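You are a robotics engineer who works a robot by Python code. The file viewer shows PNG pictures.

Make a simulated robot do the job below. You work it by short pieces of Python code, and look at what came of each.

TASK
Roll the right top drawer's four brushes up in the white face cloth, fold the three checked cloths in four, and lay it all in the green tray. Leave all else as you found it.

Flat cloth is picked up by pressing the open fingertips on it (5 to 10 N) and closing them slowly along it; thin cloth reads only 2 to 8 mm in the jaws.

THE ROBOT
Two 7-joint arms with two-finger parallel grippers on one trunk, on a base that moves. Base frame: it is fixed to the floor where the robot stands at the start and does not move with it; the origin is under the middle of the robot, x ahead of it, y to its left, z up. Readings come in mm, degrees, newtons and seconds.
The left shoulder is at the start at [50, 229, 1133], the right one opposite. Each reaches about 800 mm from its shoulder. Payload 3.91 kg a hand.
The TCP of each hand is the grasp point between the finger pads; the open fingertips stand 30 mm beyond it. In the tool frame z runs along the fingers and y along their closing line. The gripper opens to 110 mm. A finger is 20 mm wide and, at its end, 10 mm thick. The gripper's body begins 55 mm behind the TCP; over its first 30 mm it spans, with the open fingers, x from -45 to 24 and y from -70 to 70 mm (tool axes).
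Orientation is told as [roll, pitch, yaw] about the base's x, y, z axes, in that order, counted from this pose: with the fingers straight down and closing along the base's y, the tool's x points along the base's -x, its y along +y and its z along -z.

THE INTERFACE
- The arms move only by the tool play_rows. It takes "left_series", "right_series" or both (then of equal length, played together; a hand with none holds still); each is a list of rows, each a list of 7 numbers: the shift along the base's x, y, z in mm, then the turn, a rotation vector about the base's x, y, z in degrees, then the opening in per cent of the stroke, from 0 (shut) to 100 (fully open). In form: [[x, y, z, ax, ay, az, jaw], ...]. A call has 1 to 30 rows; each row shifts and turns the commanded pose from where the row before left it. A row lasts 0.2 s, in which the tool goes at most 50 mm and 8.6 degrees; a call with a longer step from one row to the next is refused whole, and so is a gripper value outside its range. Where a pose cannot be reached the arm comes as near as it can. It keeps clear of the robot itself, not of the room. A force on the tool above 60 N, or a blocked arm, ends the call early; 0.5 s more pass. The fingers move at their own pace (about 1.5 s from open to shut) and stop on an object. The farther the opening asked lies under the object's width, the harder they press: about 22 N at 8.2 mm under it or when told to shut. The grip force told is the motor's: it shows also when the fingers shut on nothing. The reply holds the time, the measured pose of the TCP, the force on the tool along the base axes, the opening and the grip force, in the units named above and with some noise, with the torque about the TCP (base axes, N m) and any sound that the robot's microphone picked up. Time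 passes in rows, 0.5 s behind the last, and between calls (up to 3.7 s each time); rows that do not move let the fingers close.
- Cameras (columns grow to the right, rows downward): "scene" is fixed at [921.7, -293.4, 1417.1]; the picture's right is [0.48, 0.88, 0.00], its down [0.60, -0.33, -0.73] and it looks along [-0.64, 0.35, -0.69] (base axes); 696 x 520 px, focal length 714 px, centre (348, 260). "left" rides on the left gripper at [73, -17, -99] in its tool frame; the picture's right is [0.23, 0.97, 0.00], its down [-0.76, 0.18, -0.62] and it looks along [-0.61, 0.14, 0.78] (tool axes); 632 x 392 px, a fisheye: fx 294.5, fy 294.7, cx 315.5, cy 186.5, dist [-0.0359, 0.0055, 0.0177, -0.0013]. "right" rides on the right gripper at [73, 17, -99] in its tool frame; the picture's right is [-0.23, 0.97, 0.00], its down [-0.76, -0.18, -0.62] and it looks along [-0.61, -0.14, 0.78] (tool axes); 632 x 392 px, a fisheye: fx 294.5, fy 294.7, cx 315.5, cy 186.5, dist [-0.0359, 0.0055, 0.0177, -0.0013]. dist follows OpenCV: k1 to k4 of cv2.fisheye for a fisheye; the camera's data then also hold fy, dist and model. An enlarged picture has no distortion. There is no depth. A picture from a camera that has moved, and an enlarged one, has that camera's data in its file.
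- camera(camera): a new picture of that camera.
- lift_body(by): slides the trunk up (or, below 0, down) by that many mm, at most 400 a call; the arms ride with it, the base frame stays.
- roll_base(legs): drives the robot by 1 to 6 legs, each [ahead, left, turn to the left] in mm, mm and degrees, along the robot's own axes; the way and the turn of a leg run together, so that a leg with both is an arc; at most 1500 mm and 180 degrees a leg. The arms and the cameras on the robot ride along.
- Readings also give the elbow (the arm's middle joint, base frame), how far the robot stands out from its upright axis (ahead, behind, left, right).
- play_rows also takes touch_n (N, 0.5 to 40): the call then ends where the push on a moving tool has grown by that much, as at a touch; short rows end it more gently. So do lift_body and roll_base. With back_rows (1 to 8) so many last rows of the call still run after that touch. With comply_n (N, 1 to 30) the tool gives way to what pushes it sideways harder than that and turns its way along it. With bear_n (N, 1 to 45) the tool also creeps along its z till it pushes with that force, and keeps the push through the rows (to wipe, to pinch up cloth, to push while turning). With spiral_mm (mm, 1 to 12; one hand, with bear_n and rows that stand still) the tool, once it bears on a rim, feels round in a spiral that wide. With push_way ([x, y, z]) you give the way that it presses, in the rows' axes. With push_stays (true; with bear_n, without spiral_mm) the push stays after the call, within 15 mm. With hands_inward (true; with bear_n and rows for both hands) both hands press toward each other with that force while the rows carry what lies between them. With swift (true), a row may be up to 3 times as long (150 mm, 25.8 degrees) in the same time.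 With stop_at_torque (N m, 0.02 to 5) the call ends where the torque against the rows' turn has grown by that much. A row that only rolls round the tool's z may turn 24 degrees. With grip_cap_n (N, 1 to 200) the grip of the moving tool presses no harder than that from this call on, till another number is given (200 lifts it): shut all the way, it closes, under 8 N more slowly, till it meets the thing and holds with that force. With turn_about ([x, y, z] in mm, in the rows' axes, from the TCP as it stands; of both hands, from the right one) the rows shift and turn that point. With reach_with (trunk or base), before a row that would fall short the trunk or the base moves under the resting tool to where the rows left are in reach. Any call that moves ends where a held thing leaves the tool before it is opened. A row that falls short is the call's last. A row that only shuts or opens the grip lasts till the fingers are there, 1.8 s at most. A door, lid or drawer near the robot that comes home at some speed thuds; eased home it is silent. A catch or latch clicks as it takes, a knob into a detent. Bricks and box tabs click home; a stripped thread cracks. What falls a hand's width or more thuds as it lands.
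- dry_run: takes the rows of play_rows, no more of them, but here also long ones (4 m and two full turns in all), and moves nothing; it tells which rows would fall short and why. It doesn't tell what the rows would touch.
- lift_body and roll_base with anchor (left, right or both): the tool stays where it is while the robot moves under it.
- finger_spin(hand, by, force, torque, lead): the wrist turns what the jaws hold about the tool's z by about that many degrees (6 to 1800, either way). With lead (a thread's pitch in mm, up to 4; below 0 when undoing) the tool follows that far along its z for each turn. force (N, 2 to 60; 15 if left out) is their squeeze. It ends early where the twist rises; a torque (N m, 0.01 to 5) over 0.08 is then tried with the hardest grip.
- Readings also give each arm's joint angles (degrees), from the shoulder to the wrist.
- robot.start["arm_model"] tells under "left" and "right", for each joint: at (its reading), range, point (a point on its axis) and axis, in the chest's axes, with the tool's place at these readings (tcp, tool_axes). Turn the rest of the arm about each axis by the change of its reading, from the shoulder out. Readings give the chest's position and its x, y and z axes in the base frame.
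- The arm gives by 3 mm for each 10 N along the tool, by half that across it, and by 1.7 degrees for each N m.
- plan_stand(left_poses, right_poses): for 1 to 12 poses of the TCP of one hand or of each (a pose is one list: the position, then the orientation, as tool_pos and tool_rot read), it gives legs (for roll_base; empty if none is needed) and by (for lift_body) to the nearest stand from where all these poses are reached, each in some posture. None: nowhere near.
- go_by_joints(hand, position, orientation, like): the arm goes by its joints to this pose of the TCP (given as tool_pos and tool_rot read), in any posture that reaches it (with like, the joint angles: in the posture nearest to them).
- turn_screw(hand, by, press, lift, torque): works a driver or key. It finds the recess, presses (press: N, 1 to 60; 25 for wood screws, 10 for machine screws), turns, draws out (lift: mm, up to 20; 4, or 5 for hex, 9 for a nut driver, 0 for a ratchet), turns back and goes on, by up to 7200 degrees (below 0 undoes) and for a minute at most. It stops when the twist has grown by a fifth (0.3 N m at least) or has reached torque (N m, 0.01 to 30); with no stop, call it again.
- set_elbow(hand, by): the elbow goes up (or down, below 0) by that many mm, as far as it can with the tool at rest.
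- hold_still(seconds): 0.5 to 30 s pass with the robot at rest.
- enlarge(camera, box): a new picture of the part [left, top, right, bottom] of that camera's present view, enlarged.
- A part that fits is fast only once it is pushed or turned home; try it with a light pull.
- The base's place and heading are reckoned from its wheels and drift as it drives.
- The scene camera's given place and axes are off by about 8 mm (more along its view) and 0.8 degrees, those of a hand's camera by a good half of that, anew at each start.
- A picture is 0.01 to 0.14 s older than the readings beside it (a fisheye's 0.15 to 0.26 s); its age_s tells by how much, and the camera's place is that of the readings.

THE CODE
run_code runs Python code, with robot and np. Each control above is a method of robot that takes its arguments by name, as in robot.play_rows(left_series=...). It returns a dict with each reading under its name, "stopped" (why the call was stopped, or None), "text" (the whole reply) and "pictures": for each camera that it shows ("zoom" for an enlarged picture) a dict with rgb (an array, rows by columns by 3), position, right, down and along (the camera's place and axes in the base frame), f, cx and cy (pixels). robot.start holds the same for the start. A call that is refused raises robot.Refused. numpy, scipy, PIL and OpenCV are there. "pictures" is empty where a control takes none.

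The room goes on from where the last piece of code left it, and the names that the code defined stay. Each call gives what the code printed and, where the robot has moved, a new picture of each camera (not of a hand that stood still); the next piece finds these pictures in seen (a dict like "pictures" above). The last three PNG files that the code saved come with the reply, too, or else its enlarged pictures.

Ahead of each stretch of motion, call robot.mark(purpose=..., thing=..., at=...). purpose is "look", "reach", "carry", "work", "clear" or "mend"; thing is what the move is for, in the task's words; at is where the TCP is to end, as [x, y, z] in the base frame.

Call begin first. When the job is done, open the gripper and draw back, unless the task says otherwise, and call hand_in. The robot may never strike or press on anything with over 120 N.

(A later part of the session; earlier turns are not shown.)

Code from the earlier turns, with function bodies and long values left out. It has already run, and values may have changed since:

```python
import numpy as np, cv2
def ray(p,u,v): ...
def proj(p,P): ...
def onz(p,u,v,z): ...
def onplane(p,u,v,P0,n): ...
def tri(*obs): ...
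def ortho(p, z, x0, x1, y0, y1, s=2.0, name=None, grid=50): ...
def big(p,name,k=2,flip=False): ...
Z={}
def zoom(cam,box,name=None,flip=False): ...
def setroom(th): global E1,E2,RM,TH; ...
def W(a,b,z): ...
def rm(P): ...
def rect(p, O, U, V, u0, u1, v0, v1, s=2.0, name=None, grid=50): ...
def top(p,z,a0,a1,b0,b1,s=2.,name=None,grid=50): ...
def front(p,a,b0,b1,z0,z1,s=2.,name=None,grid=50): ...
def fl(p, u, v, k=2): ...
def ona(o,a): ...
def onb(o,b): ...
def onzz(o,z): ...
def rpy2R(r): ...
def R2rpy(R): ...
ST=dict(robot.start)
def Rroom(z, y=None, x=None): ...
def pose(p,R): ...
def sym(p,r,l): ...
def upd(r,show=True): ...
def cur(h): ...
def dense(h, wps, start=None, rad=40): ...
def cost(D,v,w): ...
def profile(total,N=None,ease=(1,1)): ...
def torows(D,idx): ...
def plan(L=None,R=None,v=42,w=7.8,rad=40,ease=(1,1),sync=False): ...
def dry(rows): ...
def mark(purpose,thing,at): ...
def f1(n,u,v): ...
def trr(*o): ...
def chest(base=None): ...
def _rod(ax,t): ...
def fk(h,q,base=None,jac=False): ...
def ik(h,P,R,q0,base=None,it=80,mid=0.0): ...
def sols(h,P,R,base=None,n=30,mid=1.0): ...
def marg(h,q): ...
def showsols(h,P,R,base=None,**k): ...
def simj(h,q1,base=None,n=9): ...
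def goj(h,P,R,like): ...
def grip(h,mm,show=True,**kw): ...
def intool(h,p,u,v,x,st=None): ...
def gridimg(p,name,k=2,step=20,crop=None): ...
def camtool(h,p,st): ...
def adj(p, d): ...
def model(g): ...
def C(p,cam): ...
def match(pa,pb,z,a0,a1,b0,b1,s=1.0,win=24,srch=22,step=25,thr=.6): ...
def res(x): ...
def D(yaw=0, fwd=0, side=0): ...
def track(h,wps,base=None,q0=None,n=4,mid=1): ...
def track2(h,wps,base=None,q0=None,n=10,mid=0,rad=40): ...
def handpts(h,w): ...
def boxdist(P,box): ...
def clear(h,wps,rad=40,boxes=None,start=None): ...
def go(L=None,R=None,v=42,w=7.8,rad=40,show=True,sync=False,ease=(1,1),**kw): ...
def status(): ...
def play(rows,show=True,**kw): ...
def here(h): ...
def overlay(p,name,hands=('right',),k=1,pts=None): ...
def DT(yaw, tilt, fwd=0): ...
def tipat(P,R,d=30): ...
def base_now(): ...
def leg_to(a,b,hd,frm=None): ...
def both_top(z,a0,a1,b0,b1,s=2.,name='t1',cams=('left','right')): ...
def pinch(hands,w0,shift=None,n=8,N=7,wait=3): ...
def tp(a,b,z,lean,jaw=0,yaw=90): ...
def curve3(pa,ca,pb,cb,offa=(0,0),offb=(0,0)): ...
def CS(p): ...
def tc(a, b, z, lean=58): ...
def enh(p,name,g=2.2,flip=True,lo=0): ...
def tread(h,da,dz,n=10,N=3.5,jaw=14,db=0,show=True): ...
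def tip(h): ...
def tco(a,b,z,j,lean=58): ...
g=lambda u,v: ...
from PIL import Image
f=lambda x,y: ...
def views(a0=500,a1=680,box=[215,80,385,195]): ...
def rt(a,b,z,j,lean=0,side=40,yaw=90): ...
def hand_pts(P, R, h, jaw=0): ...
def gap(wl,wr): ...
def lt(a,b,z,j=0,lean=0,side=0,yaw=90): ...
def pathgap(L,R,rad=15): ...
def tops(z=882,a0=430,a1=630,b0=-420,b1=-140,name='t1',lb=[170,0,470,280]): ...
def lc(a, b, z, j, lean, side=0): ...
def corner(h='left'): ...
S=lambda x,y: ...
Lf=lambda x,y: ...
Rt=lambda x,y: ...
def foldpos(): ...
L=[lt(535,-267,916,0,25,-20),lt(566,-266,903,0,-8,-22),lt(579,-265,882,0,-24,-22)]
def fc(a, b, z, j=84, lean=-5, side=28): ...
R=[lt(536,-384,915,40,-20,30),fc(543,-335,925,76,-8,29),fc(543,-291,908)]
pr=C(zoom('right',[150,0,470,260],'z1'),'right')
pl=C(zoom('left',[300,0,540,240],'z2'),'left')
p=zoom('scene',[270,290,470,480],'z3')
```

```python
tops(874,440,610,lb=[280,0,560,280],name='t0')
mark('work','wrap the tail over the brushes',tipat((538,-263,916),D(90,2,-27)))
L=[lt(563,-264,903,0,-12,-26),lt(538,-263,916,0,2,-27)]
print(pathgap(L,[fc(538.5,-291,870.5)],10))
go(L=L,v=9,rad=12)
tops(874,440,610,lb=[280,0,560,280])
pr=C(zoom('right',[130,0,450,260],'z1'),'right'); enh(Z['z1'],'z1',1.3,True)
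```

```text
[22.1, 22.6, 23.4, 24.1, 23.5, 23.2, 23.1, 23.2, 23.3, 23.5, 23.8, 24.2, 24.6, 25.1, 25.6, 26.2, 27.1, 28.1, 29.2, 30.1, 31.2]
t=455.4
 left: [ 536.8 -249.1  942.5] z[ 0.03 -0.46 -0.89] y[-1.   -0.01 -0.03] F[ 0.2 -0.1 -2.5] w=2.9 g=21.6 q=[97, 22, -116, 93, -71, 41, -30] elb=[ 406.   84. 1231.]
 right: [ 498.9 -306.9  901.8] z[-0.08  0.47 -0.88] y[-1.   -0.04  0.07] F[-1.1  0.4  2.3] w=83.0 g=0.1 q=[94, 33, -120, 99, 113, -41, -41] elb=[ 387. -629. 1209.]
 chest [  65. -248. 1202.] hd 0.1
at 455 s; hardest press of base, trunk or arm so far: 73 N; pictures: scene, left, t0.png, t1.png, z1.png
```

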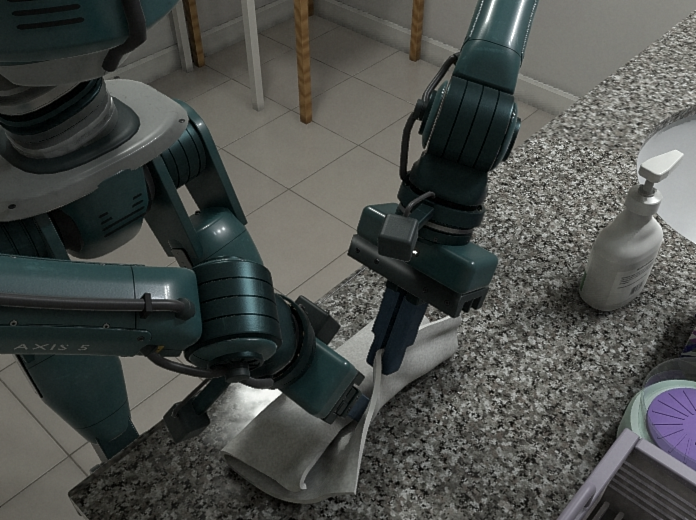

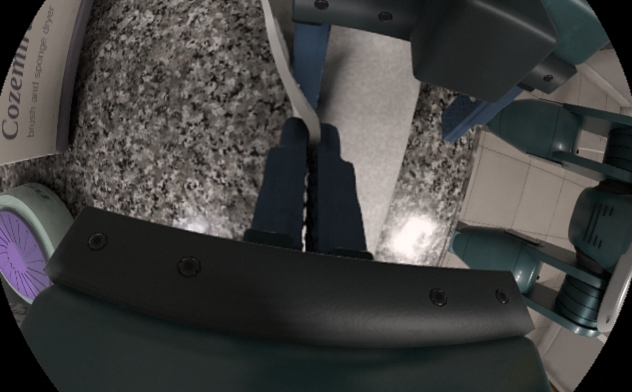

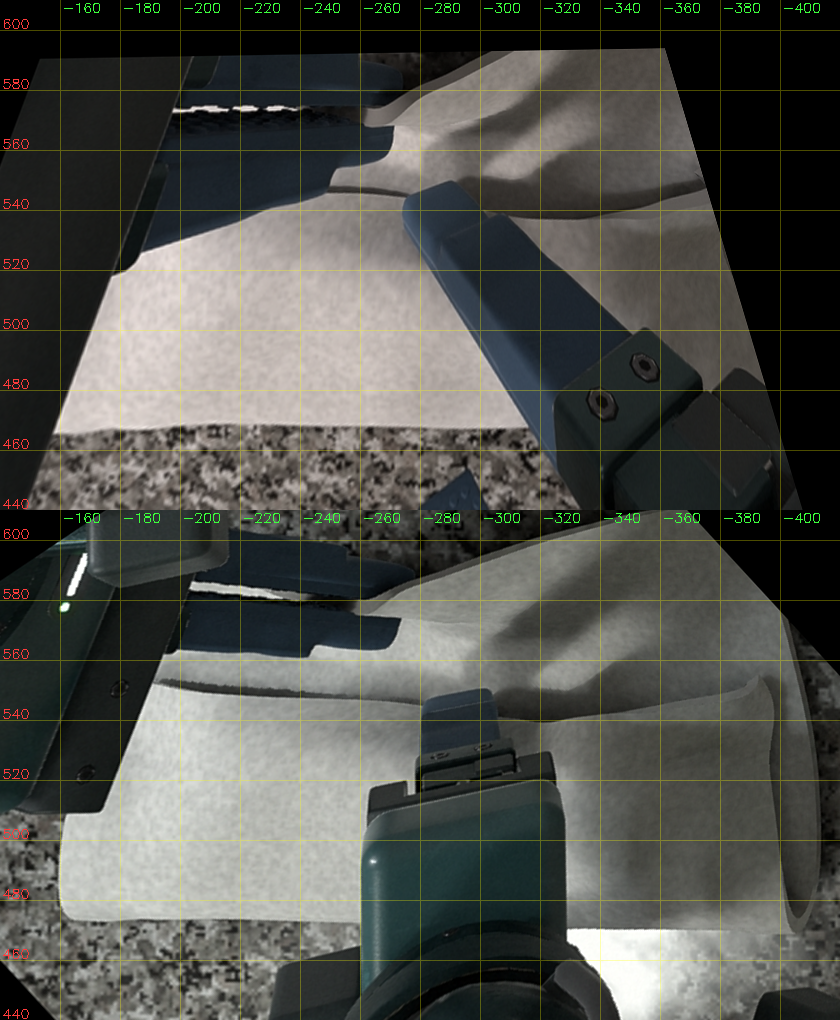

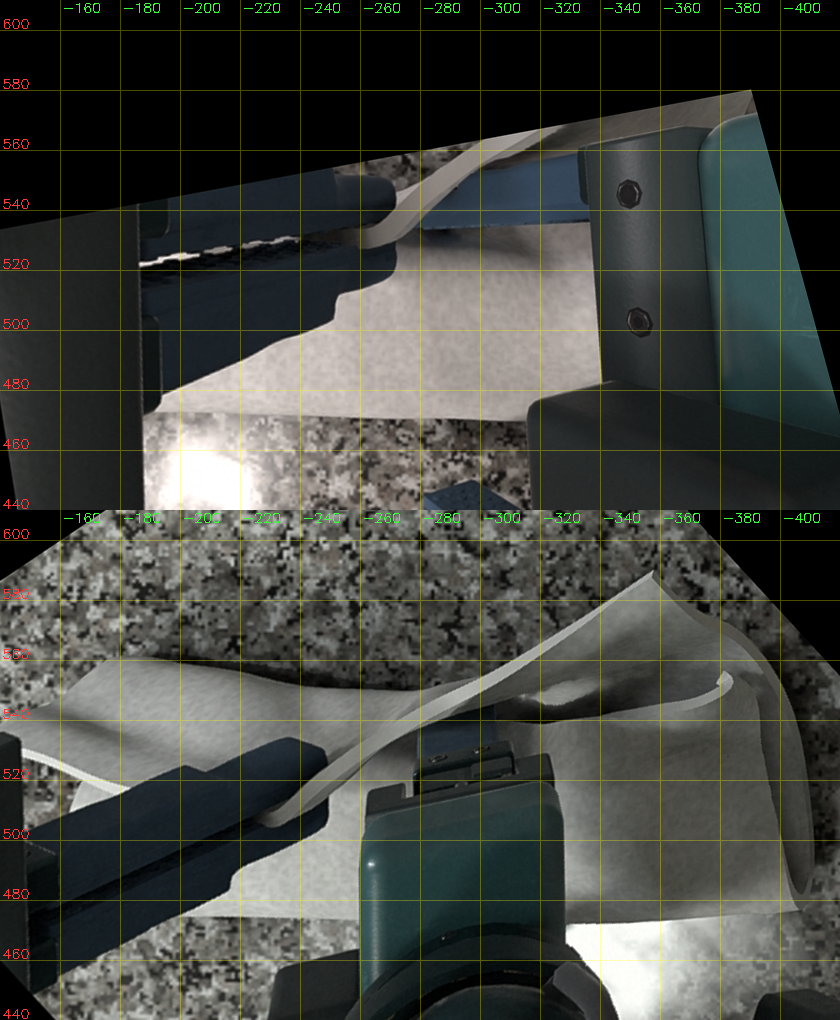

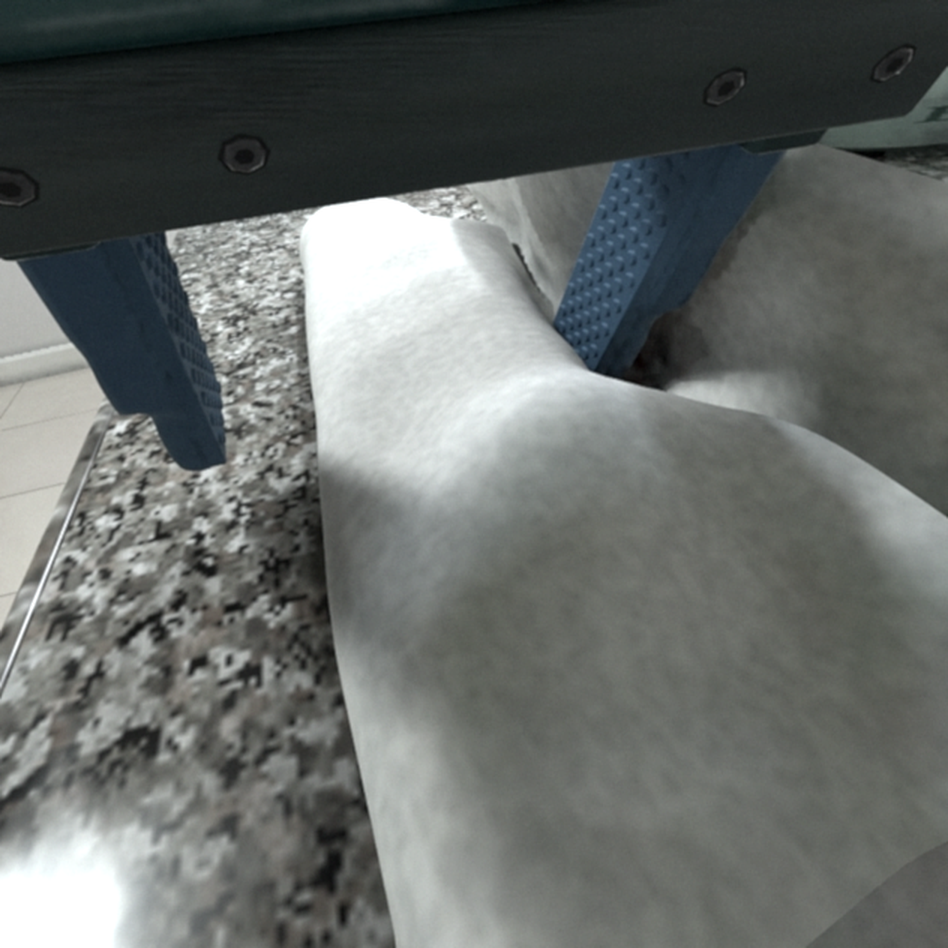

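```python
mark('clear','hem of the face cloth',fc(540,-352,940,60)[0])
L=[lt(537,-262,911,0,3,-27)]
R=[fc(541.5,-293,872),fc(549,-320,888),fc(546,-350,940,70)]
print(pathgap(L,R,6))
go(L=L,v=4,show=False)
go(R=R,v=12,rad=6)
tops(874,440,610,lb=[280,0,560,280])
p=zoom('left',[260,0,500,240],'z2'); enh(p,'z2',1.4,True)
```

```text
[30.1, 30.2, 30.4, 30.6, 30.8, 31.1, 31.5, 32.3, 34.5, 37.4, 40.8, 43.5, 44.8, 46.2, 47.5, 49.2, 52.4, 56.2, 56.3, 56.5, 57.3]
t=458.8
 left: [ 535.6 -248.   938.6] z[ 0.05 -0.46 -0.89] y[-1.   -0.03 -0.05] F[-0.4  0.1  0.1] w=2.9 g=21.8 q=[98, 23, -118, 94, -73, 39, -28] elb=[ 406.   85. 1232.]
 right: [ 513.6 -364.8  968.8] z[-0.09  0.47 -0.88] y[-1.   -0.04  0.08] F[-0.1  0.1 -0.2] w=70.2 g=0.1 q=[100, 43, -116, 100, 120, -52, -49] elb=[ 353. -675. 1235.]
 chest [  65. -248. 1201.] hd 0.1
at 459 s; hardest press of base, trunk or arm so far: 73 N; pictures: scene, right, left, t1.png, z2.png
```

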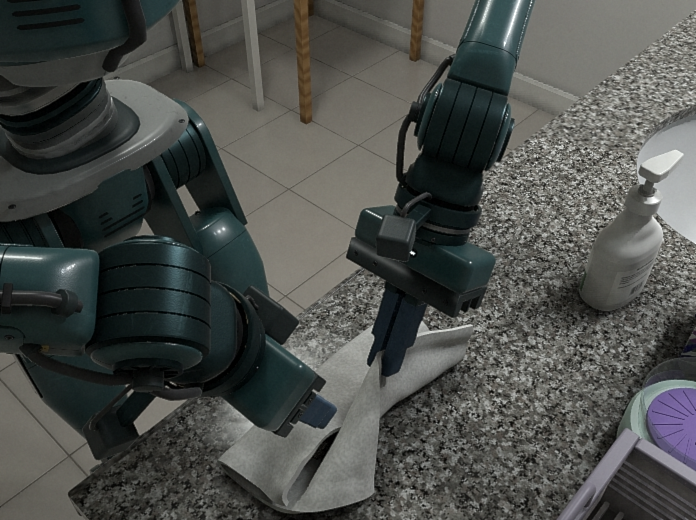

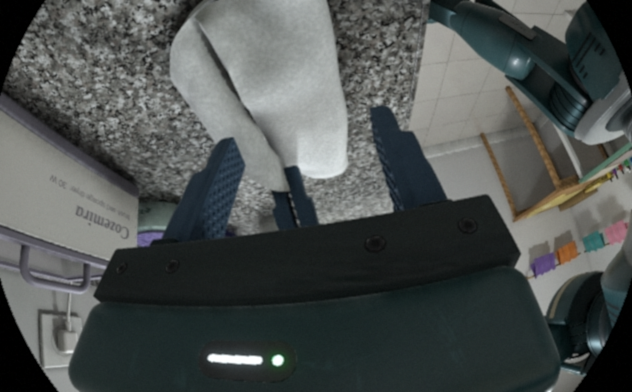

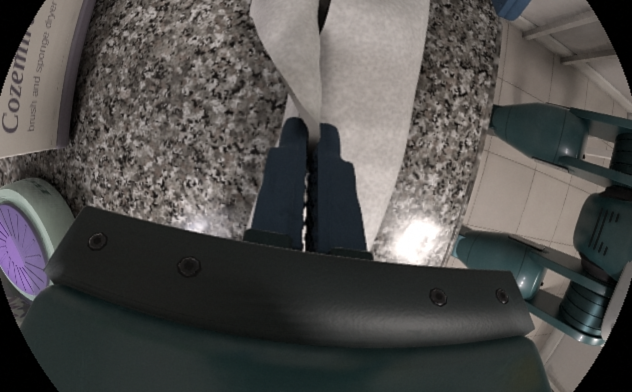

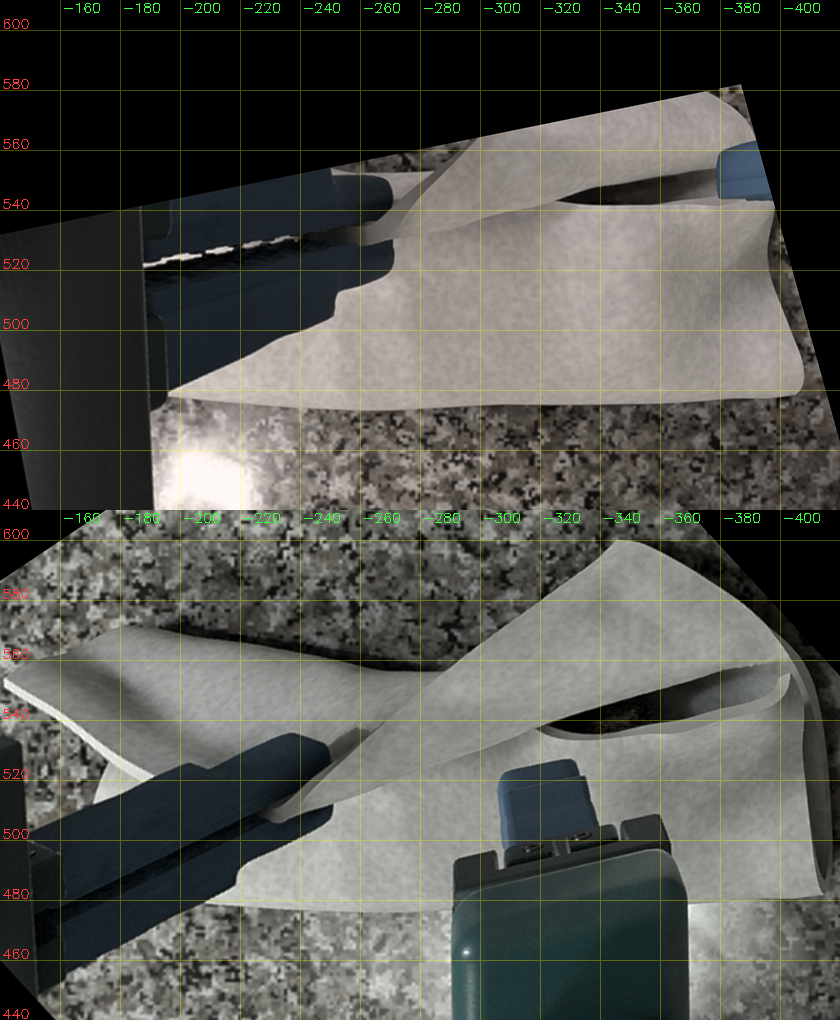

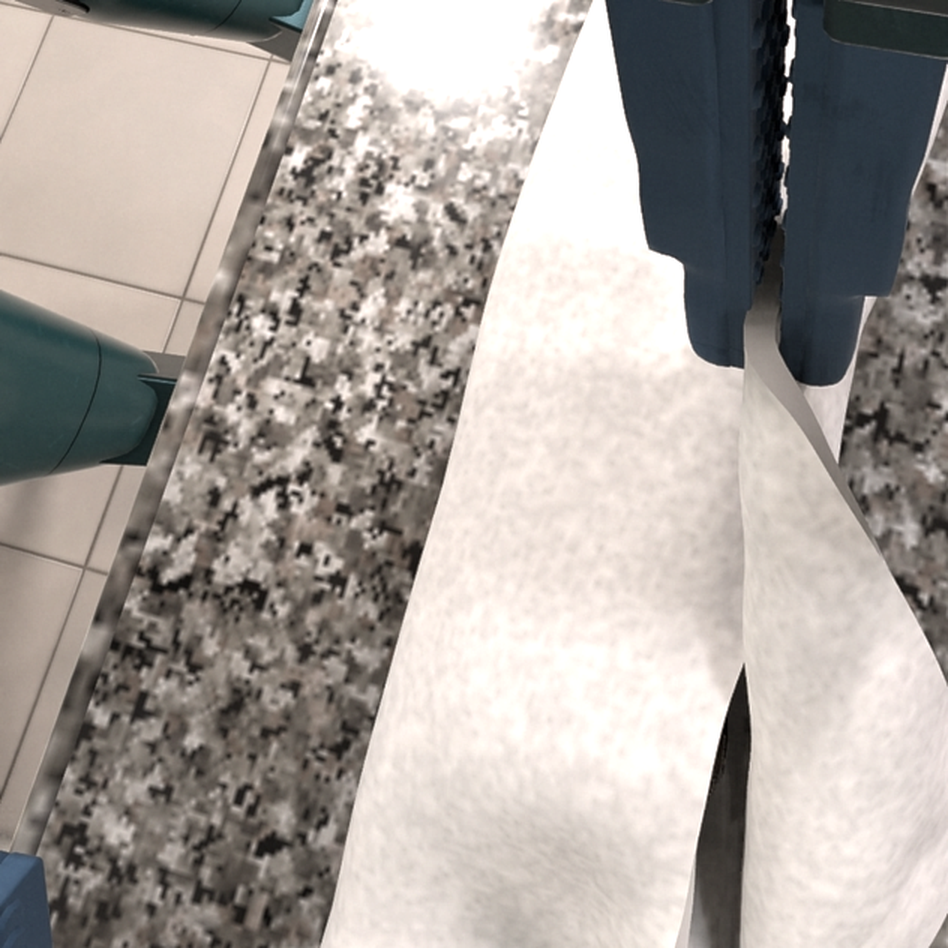

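```python
mark('work','wrap the tail over the brushes',tipat((509,-263,901),D(90,54,-22)))
L=[lt(522,-262,911,0,30,-25),lt(509,-263,901,0,54,-22)]
R=[lt(540,-372,962,20,-5,22),lt(596,-362,945,0,-8,18)]
print(pathgap(L,R,10))
go(L=L,R=R,v=16,rad=12)
tops(874,440,610,lb=[200,0,520,280])
pr=C(zoom('right',[200,0,520,260],'z1'),'right'); enh(Z['z1'],'z1',1.4,True)
```

```text
[58.1, 57.7, 56.7, 56.2, 56.0, 55.7, 56.4, 56.4, 57.5, 58.5, 58.9, 59.7, 59.8, 61.7, 65.9, 72.0, 79.6, 88.2, 97.6, 107.6, 112.5]
t=461.1
 left: [ 484.4 -256.2  916.8] z[ 0.81 -0.22 -0.54] y[-0.59 -0.31 -0.75] F[-0.9  0.4  0.2] w=2.9 g=22.0 q=[97, 3, -135, 119, -164, 78, 70] elb=[ 425.  -18. 1227.]
 right: [ 600.5 -371.3  973.1] z[-0.13  0.3  -0.94] y[-0.99 -0.04  0.13] F[-0.2 -0.2  0.1] w=0.0 g=17.0 q=[99, 28, -115, 73, 124, -68, -57] elb=[ 396. -605. 1237.]
 chest [  65. -247. 1202.] hd 0.1
at 462 s; hardest press of base, trunk or arm so far: 73 N; pictures: scene, right, left, t1.png, z1.png
```

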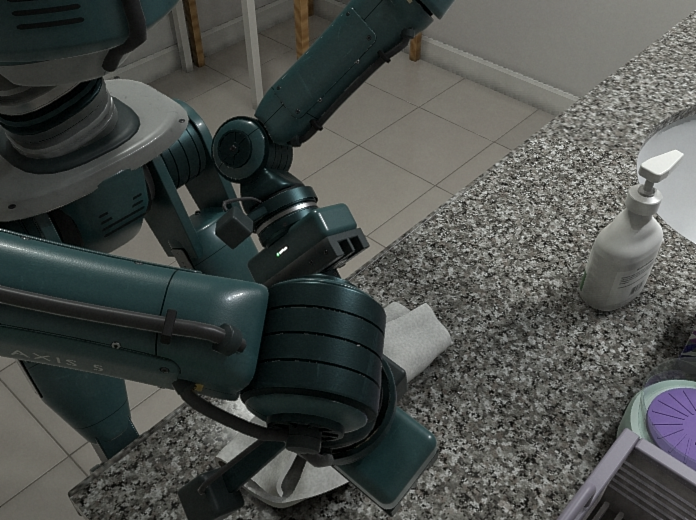

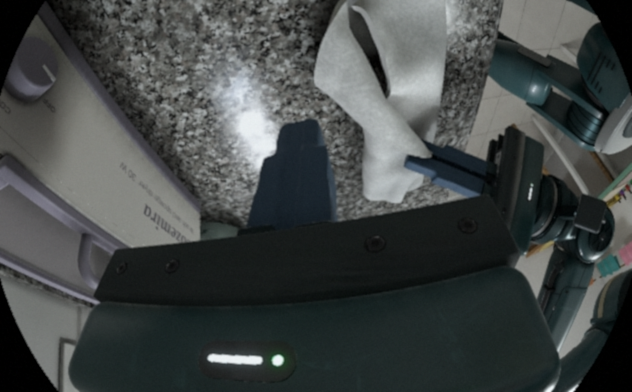

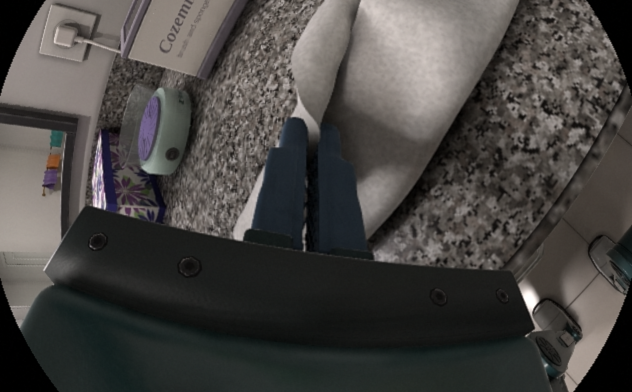

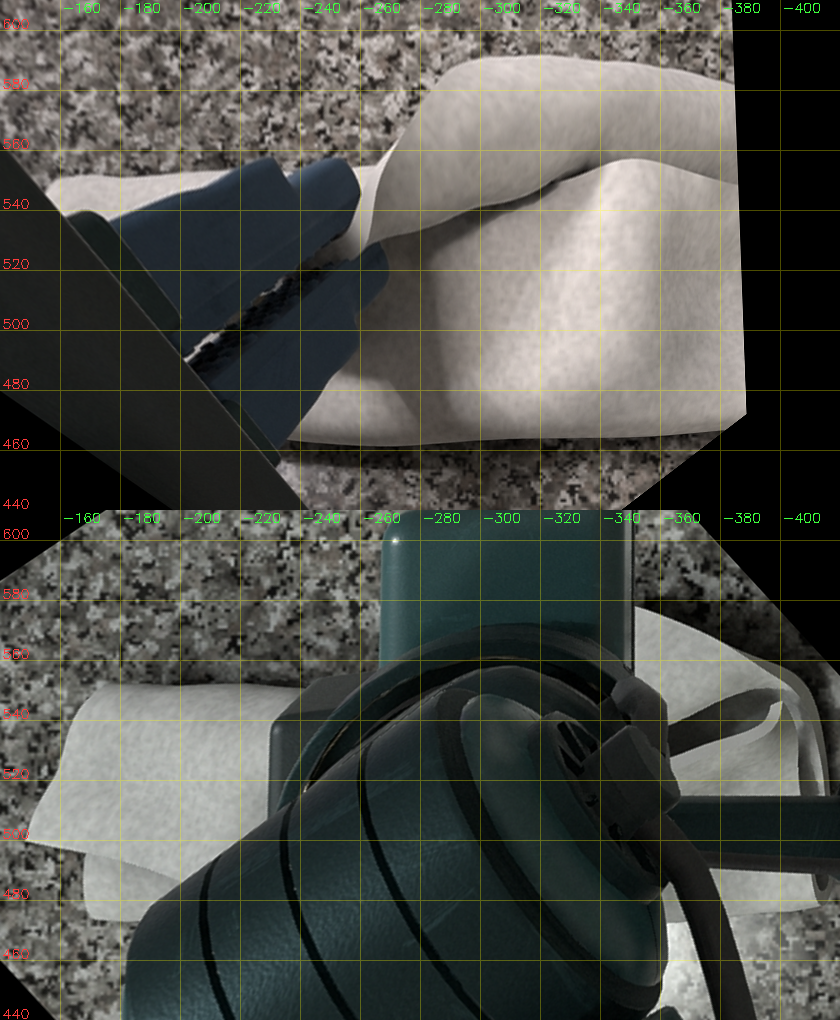

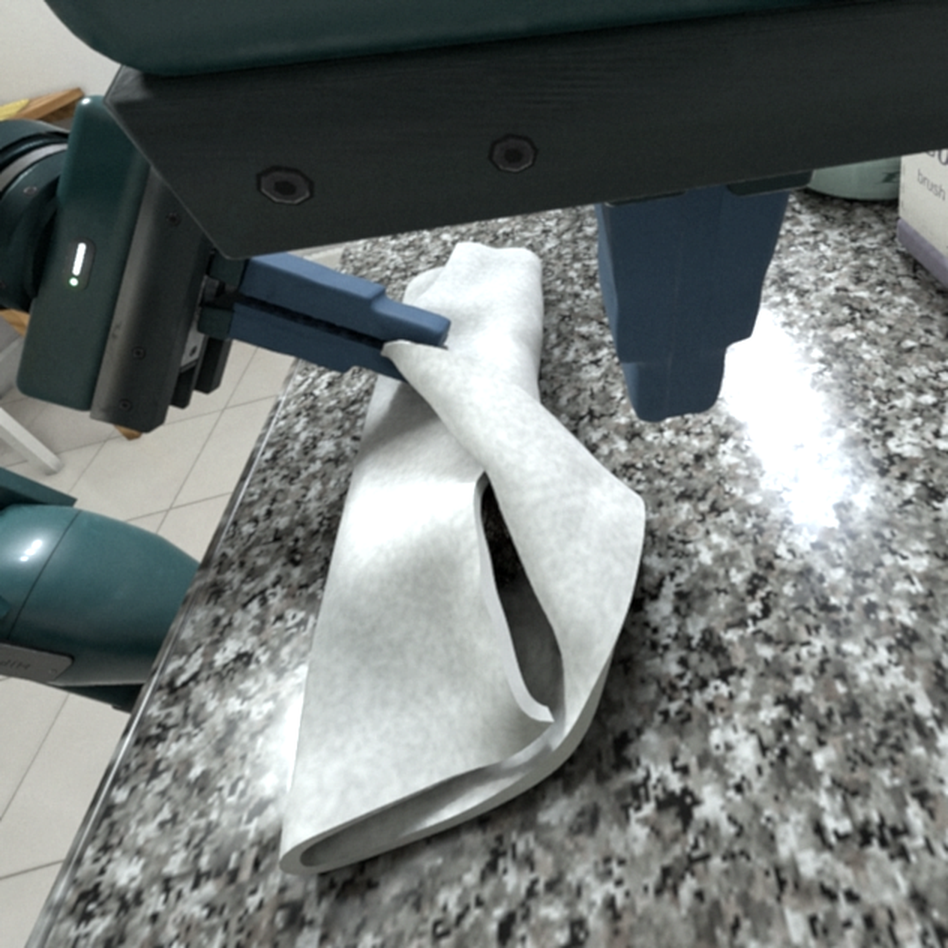

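```python
pr=C(zoom('right',[290,0,520,240],'z1'),'right'); enh(Z['z1'],'z1',1.4,True)
Image.fromarray(np.vstack([top(pr,874,440,610,-420,-140,3.,None,20),top(pr,895,440,610,-420,-140,3.,None,20)])).save('t1.png')
print(rm(np.array(pr['position'])))
```

```text
[ 592.39132196 -470.86773575 1052.14849729]
at 466 s; hardest press of base, trunk or arm so far: 73 N; pictures: z1.png, t1.png
```

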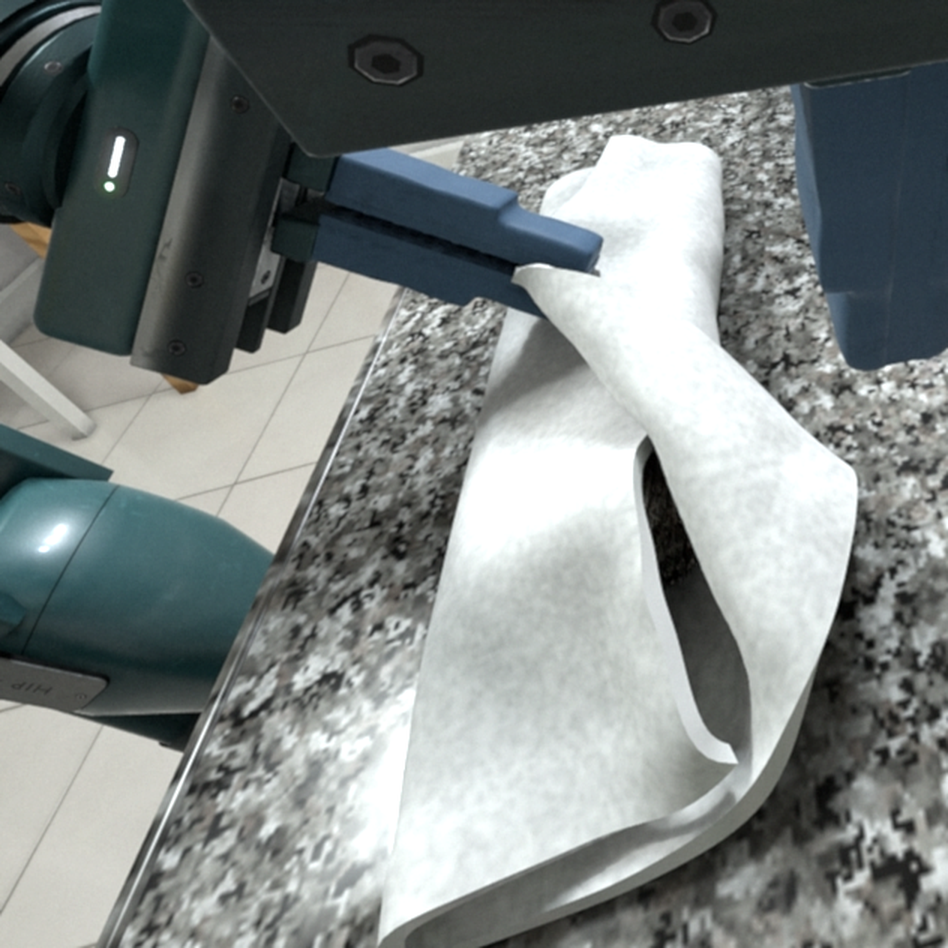

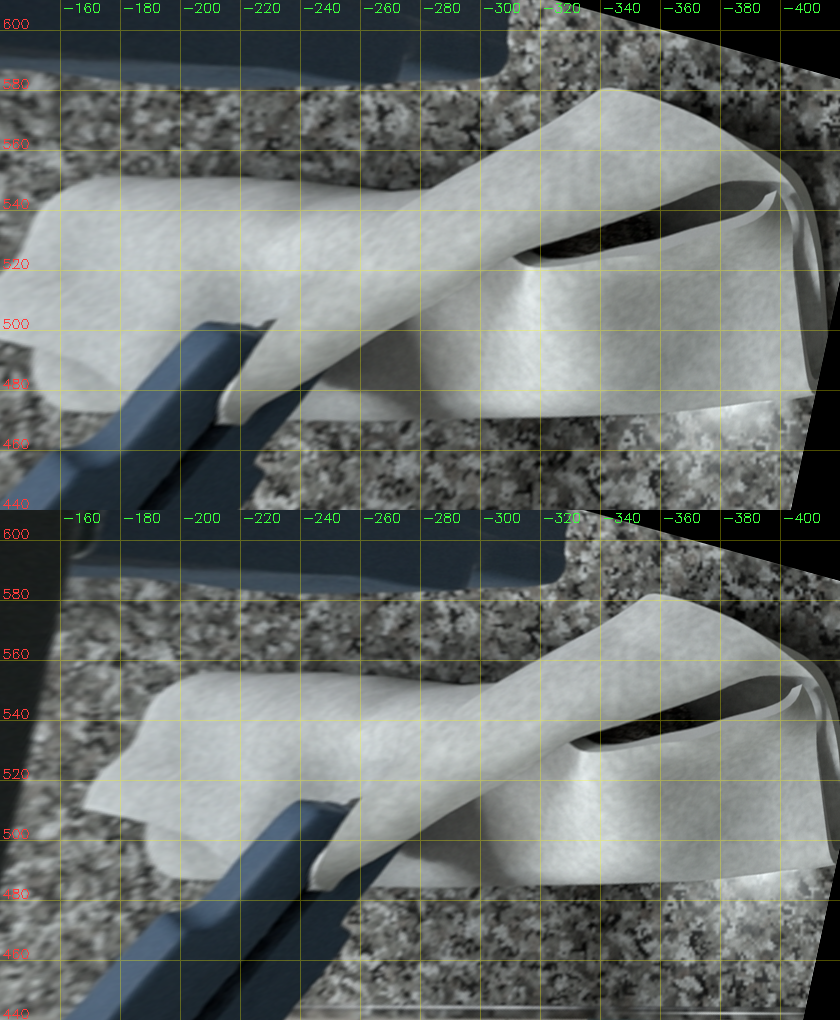

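```python
mark('work','wrap the tail over the brushes',tipat((526,-330,913),D(90,0,26)))
R=[lt(602,-338,905,0,-6,22),lt(596,-334,890,0,-6,24),lt(566,-332,896,0,-4,26),lt(548,-331,911,0,0,26),lt(524,-330,913,0,0,26)]
print(pathgap([lt(509,-263,901,0,54,-22)],R,8))
go(R=R,v=14,rad=8)
tops(874,440,610,lb=[200,0,520,280])
pr=C(zoom('right',[200,0,480,240],'z1'),'right'); enh(Z['z1'],'z1',1.4,True)
```

```text
[113.3, 106.9, 101.5, 97.2, 93.8, 92.5, 91.2, 89.8, 87.9, 83.0, 77.3, 71.8, 66.8, 63.5, 60.6, 58.2, 55.8, 50.2, 44.5, 39.0, 33.6]
t=468.6
 left: [ 484.3 -256.5  916.7] z[ 0.81 -0.22 -0.54] y[-0.59 -0.31 -0.75] F[-0.8  0.3  0.4] w=2.9 g=22.0 q=[97, 3, -135, 119, -164, 78, 70] elb=[ 425.  -18. 1227.]
 right: [ 524.2 -343.4  940.4] z[-0.01  0.44 -0.9 ] y[-1.   -0.    0.01] F[ 0.1 -0.1  0.2] w=0.0 g=17.4 q=[100, 38, -120, 100, 113, -44, -42] elb=[ 371. -651. 1237.]
 chest [  65. -248. 1202.] hd 0.1
at 469 s; hardest press of base, trunk or arm so far: 73 N; pictures: scene, right, t1.png, z1.png
```

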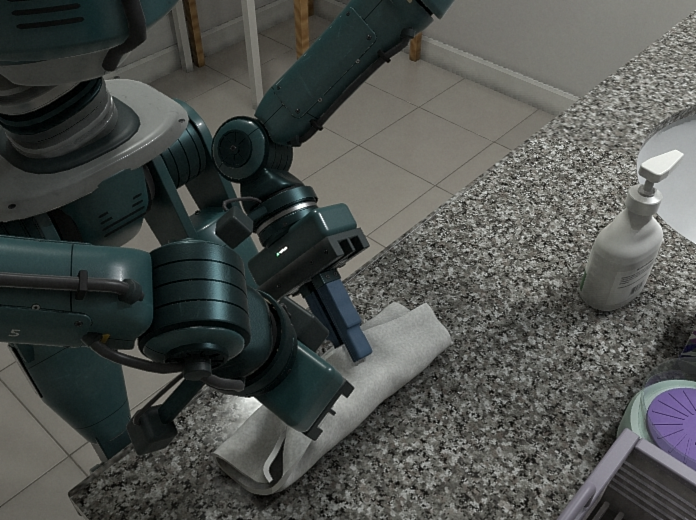

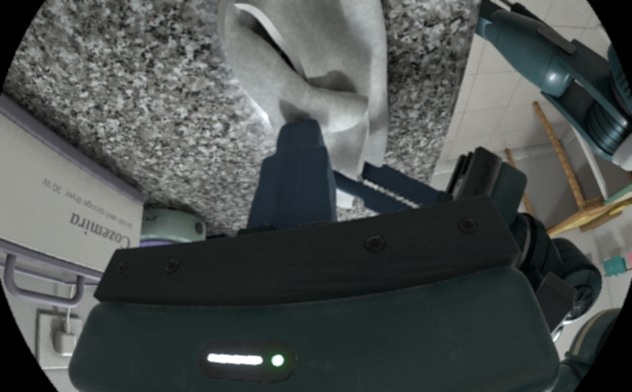

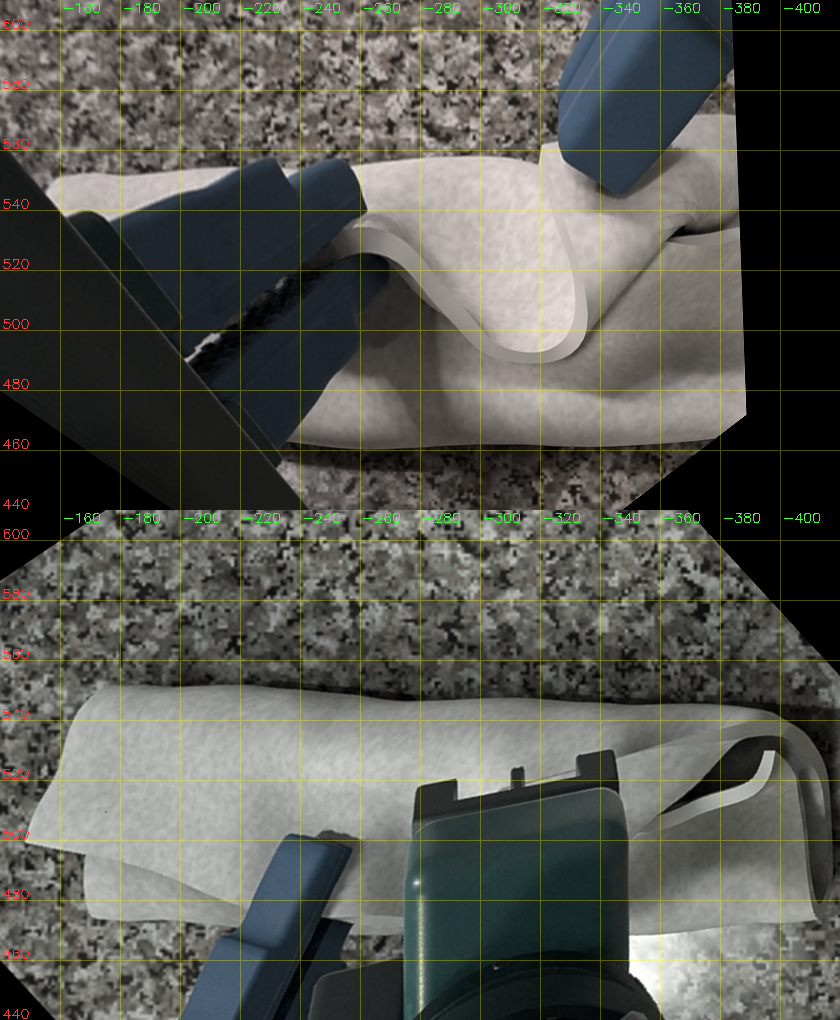

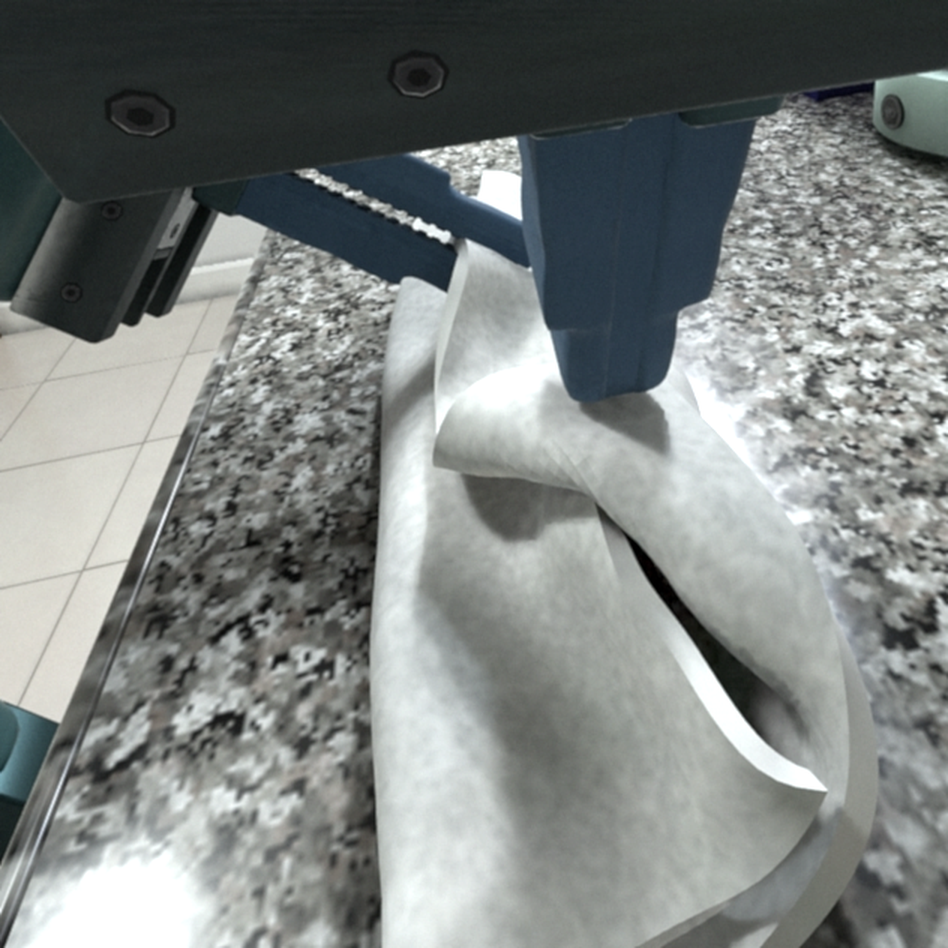

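```python
mark('work','roll up the face cloth',tipat((518,-250,900),D(90,0,-12)))
go(L=[lt(509,-262,906,20,54,-22)],v=4,show=False)
L=[lt(482,-256,922,20,52,-22),lt(500,-250,935,12,20,-18),lt(518,-250,925,10,0,-14),lt(518,-250,901,10,0,-14)]
print(pathgap(L,[lt(524,-330,913,0,0,26)],10))
go(L=L,v=24,rad=10)
tops(874,440,610,lb=[200,0,520,280])
pr=C(zoom('right',[200,0,480,240],'z1'),'right'); enh(Z['z1'],'z1',1.4,True)
```

```text
[34.8, 40.2, 45.8, 51.6, 56.9, 59.5, 53.6, 47.6, 43.7, 41.6, 39.8, 38.3, 37.4, 35.9, 33.2, 30.5, 29.0, 26.8, 25.0, 22.7, 20.6]
t=472.6
 left: [ 518.1 -243.   930.2] z[ 0.   -0.24 -0.97] y[-1.  0. -0.] F[-0.7  0.4  0. ] w=10.0 g=0.0 q=[101, 16, -120, 93, -74, 49, -22] elb=[ 414.   51. 1249.]
 right: [ 523.9 -343.3  940.4] z[-0.01  0.44 -0.9 ] y[-1.   -0.    0.01] F[ 0.2  0.2 -0.1] w=0.0 g=17.7 q=[100, 38, -120, 100, 113, -44, -42] elb=[ 371. -651. 1237.]
 chest [  65. -248. 1202.] hd 0.1
at 473 s; hardest press of base, trunk or arm so far: 73 N; pictures: scene, left, t1.png, z1.png
```

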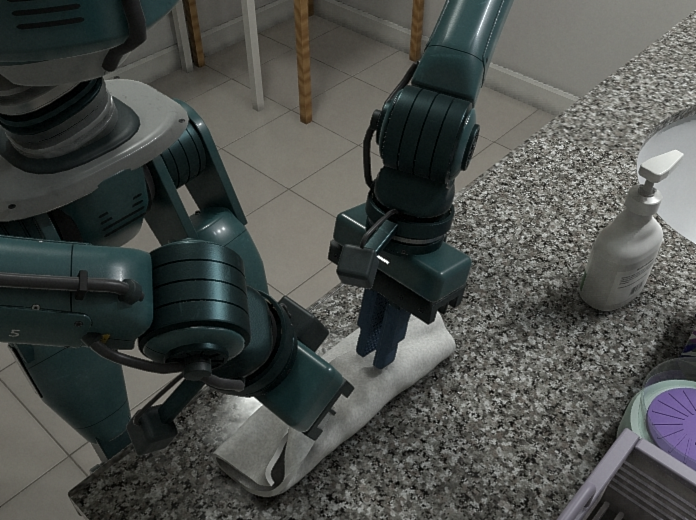

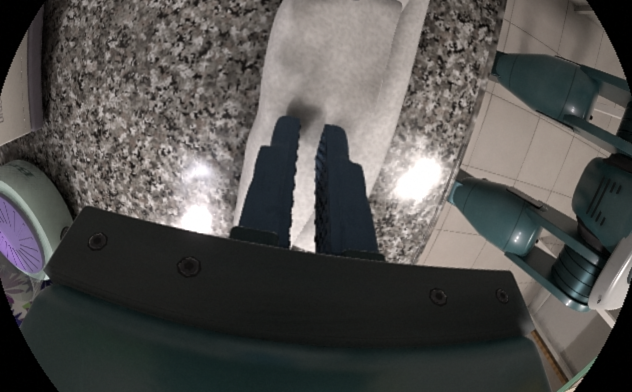

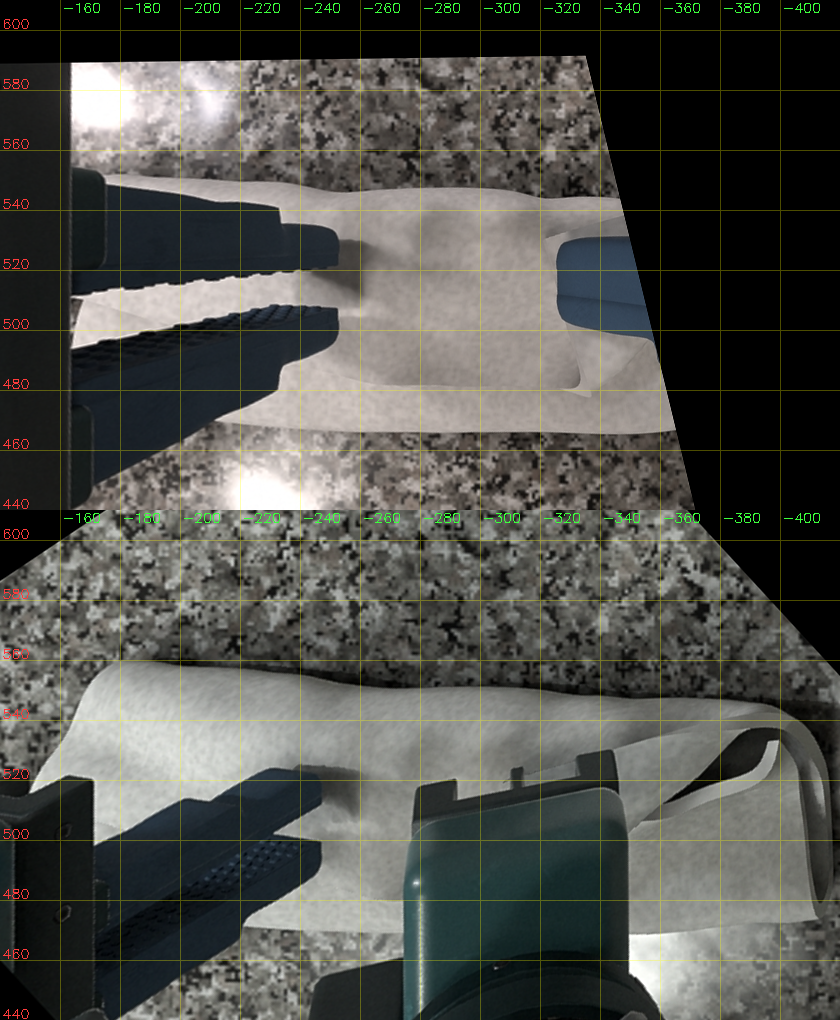

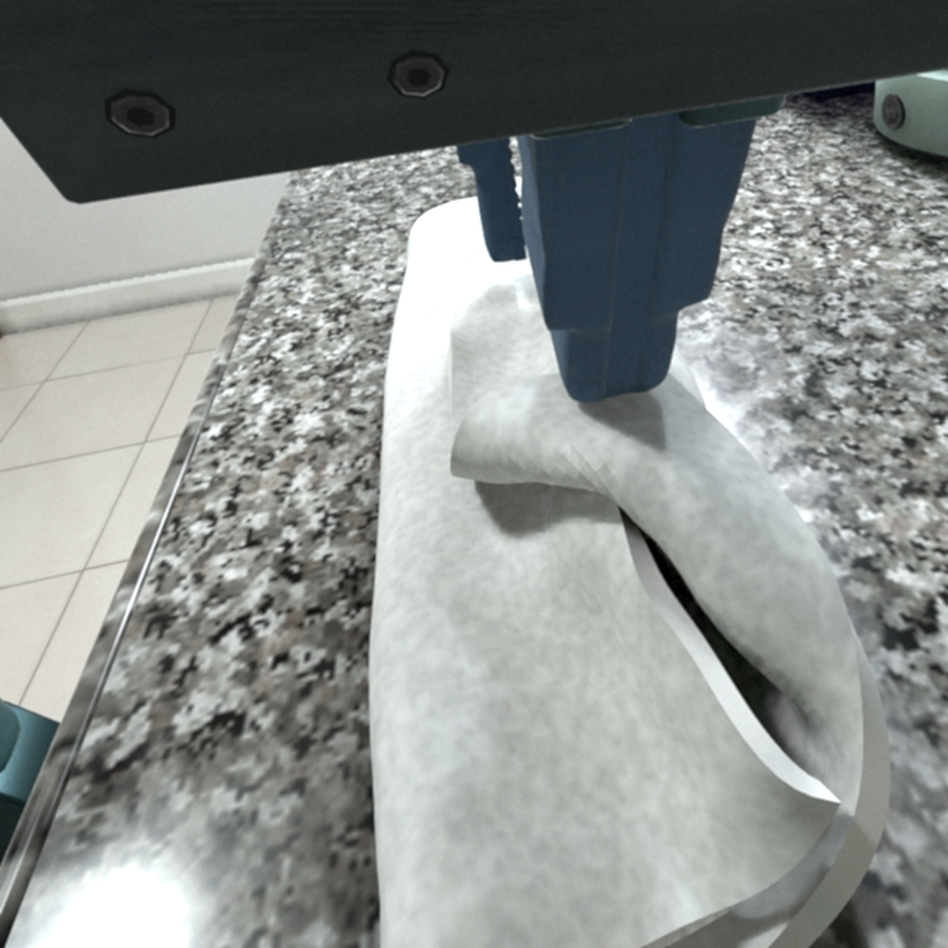

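```python
mark('work','roll up the face cloth',tipat((518,-250,888),D(90,0,-14)))
r=play({'left_series':[[0,0,-3,0,0,0,10/1.1]]*6},touch_n=1.5,show=False)
print(tip('left'),ST['left_force'])
mark('clear','white face cloth',(560,-470,930))
R=[lt(522,-336,909,0,0,26),lt(512,-362,905,0,0,28),lt(500,-395,900,0,0,32),lt(505,-430,915,20,0,38),lt(560,-452,905,80,8,42)]
go(R=R,v=18,rad=10)
tops(874,440,610,lb=[200,0,520,280])
pr=C(zoom('right',[250,60,450,220],'z1'),'right'); enh(Z['z1'],'z1',1.8,True)
```

```text
|  stopped in row 6 (left hand): the force on the tool changed by as much as was asked; the commanded pose now lies on the row's line, as far along as the tool got
[ 518.  -250.5  890.8] [-0.8, 0.1, 1.0]
t=477.0
 left: [ 517.5 -242.4  919.5] z[ 0.   -0.24 -0.97] y[-1.  0. -0.] F[-0.6  0.1  1.2] w=10.0 g=0.1 q=[100, 16, -121, 92, -75, 48, -22] elb=[ 415.   50. 1243.]
 right: [ 556.2 -472.5  926.6] z[ 0.14  0.66 -0.73] y[-0.99  0.09 -0.1 ] F[ 0.2  0.  -0.2] w=80.1 g=0.0 q=[86, 60, -110, 92, 131, -43, -80] elb=[ 288. -735. 1183.]
 chest [  65. -248. 1202.] hd 0.1
at 477 s; hardest press of base, trunk or arm so far: 73 N; pictures: scene, right, left, t1.png, z1.png
```

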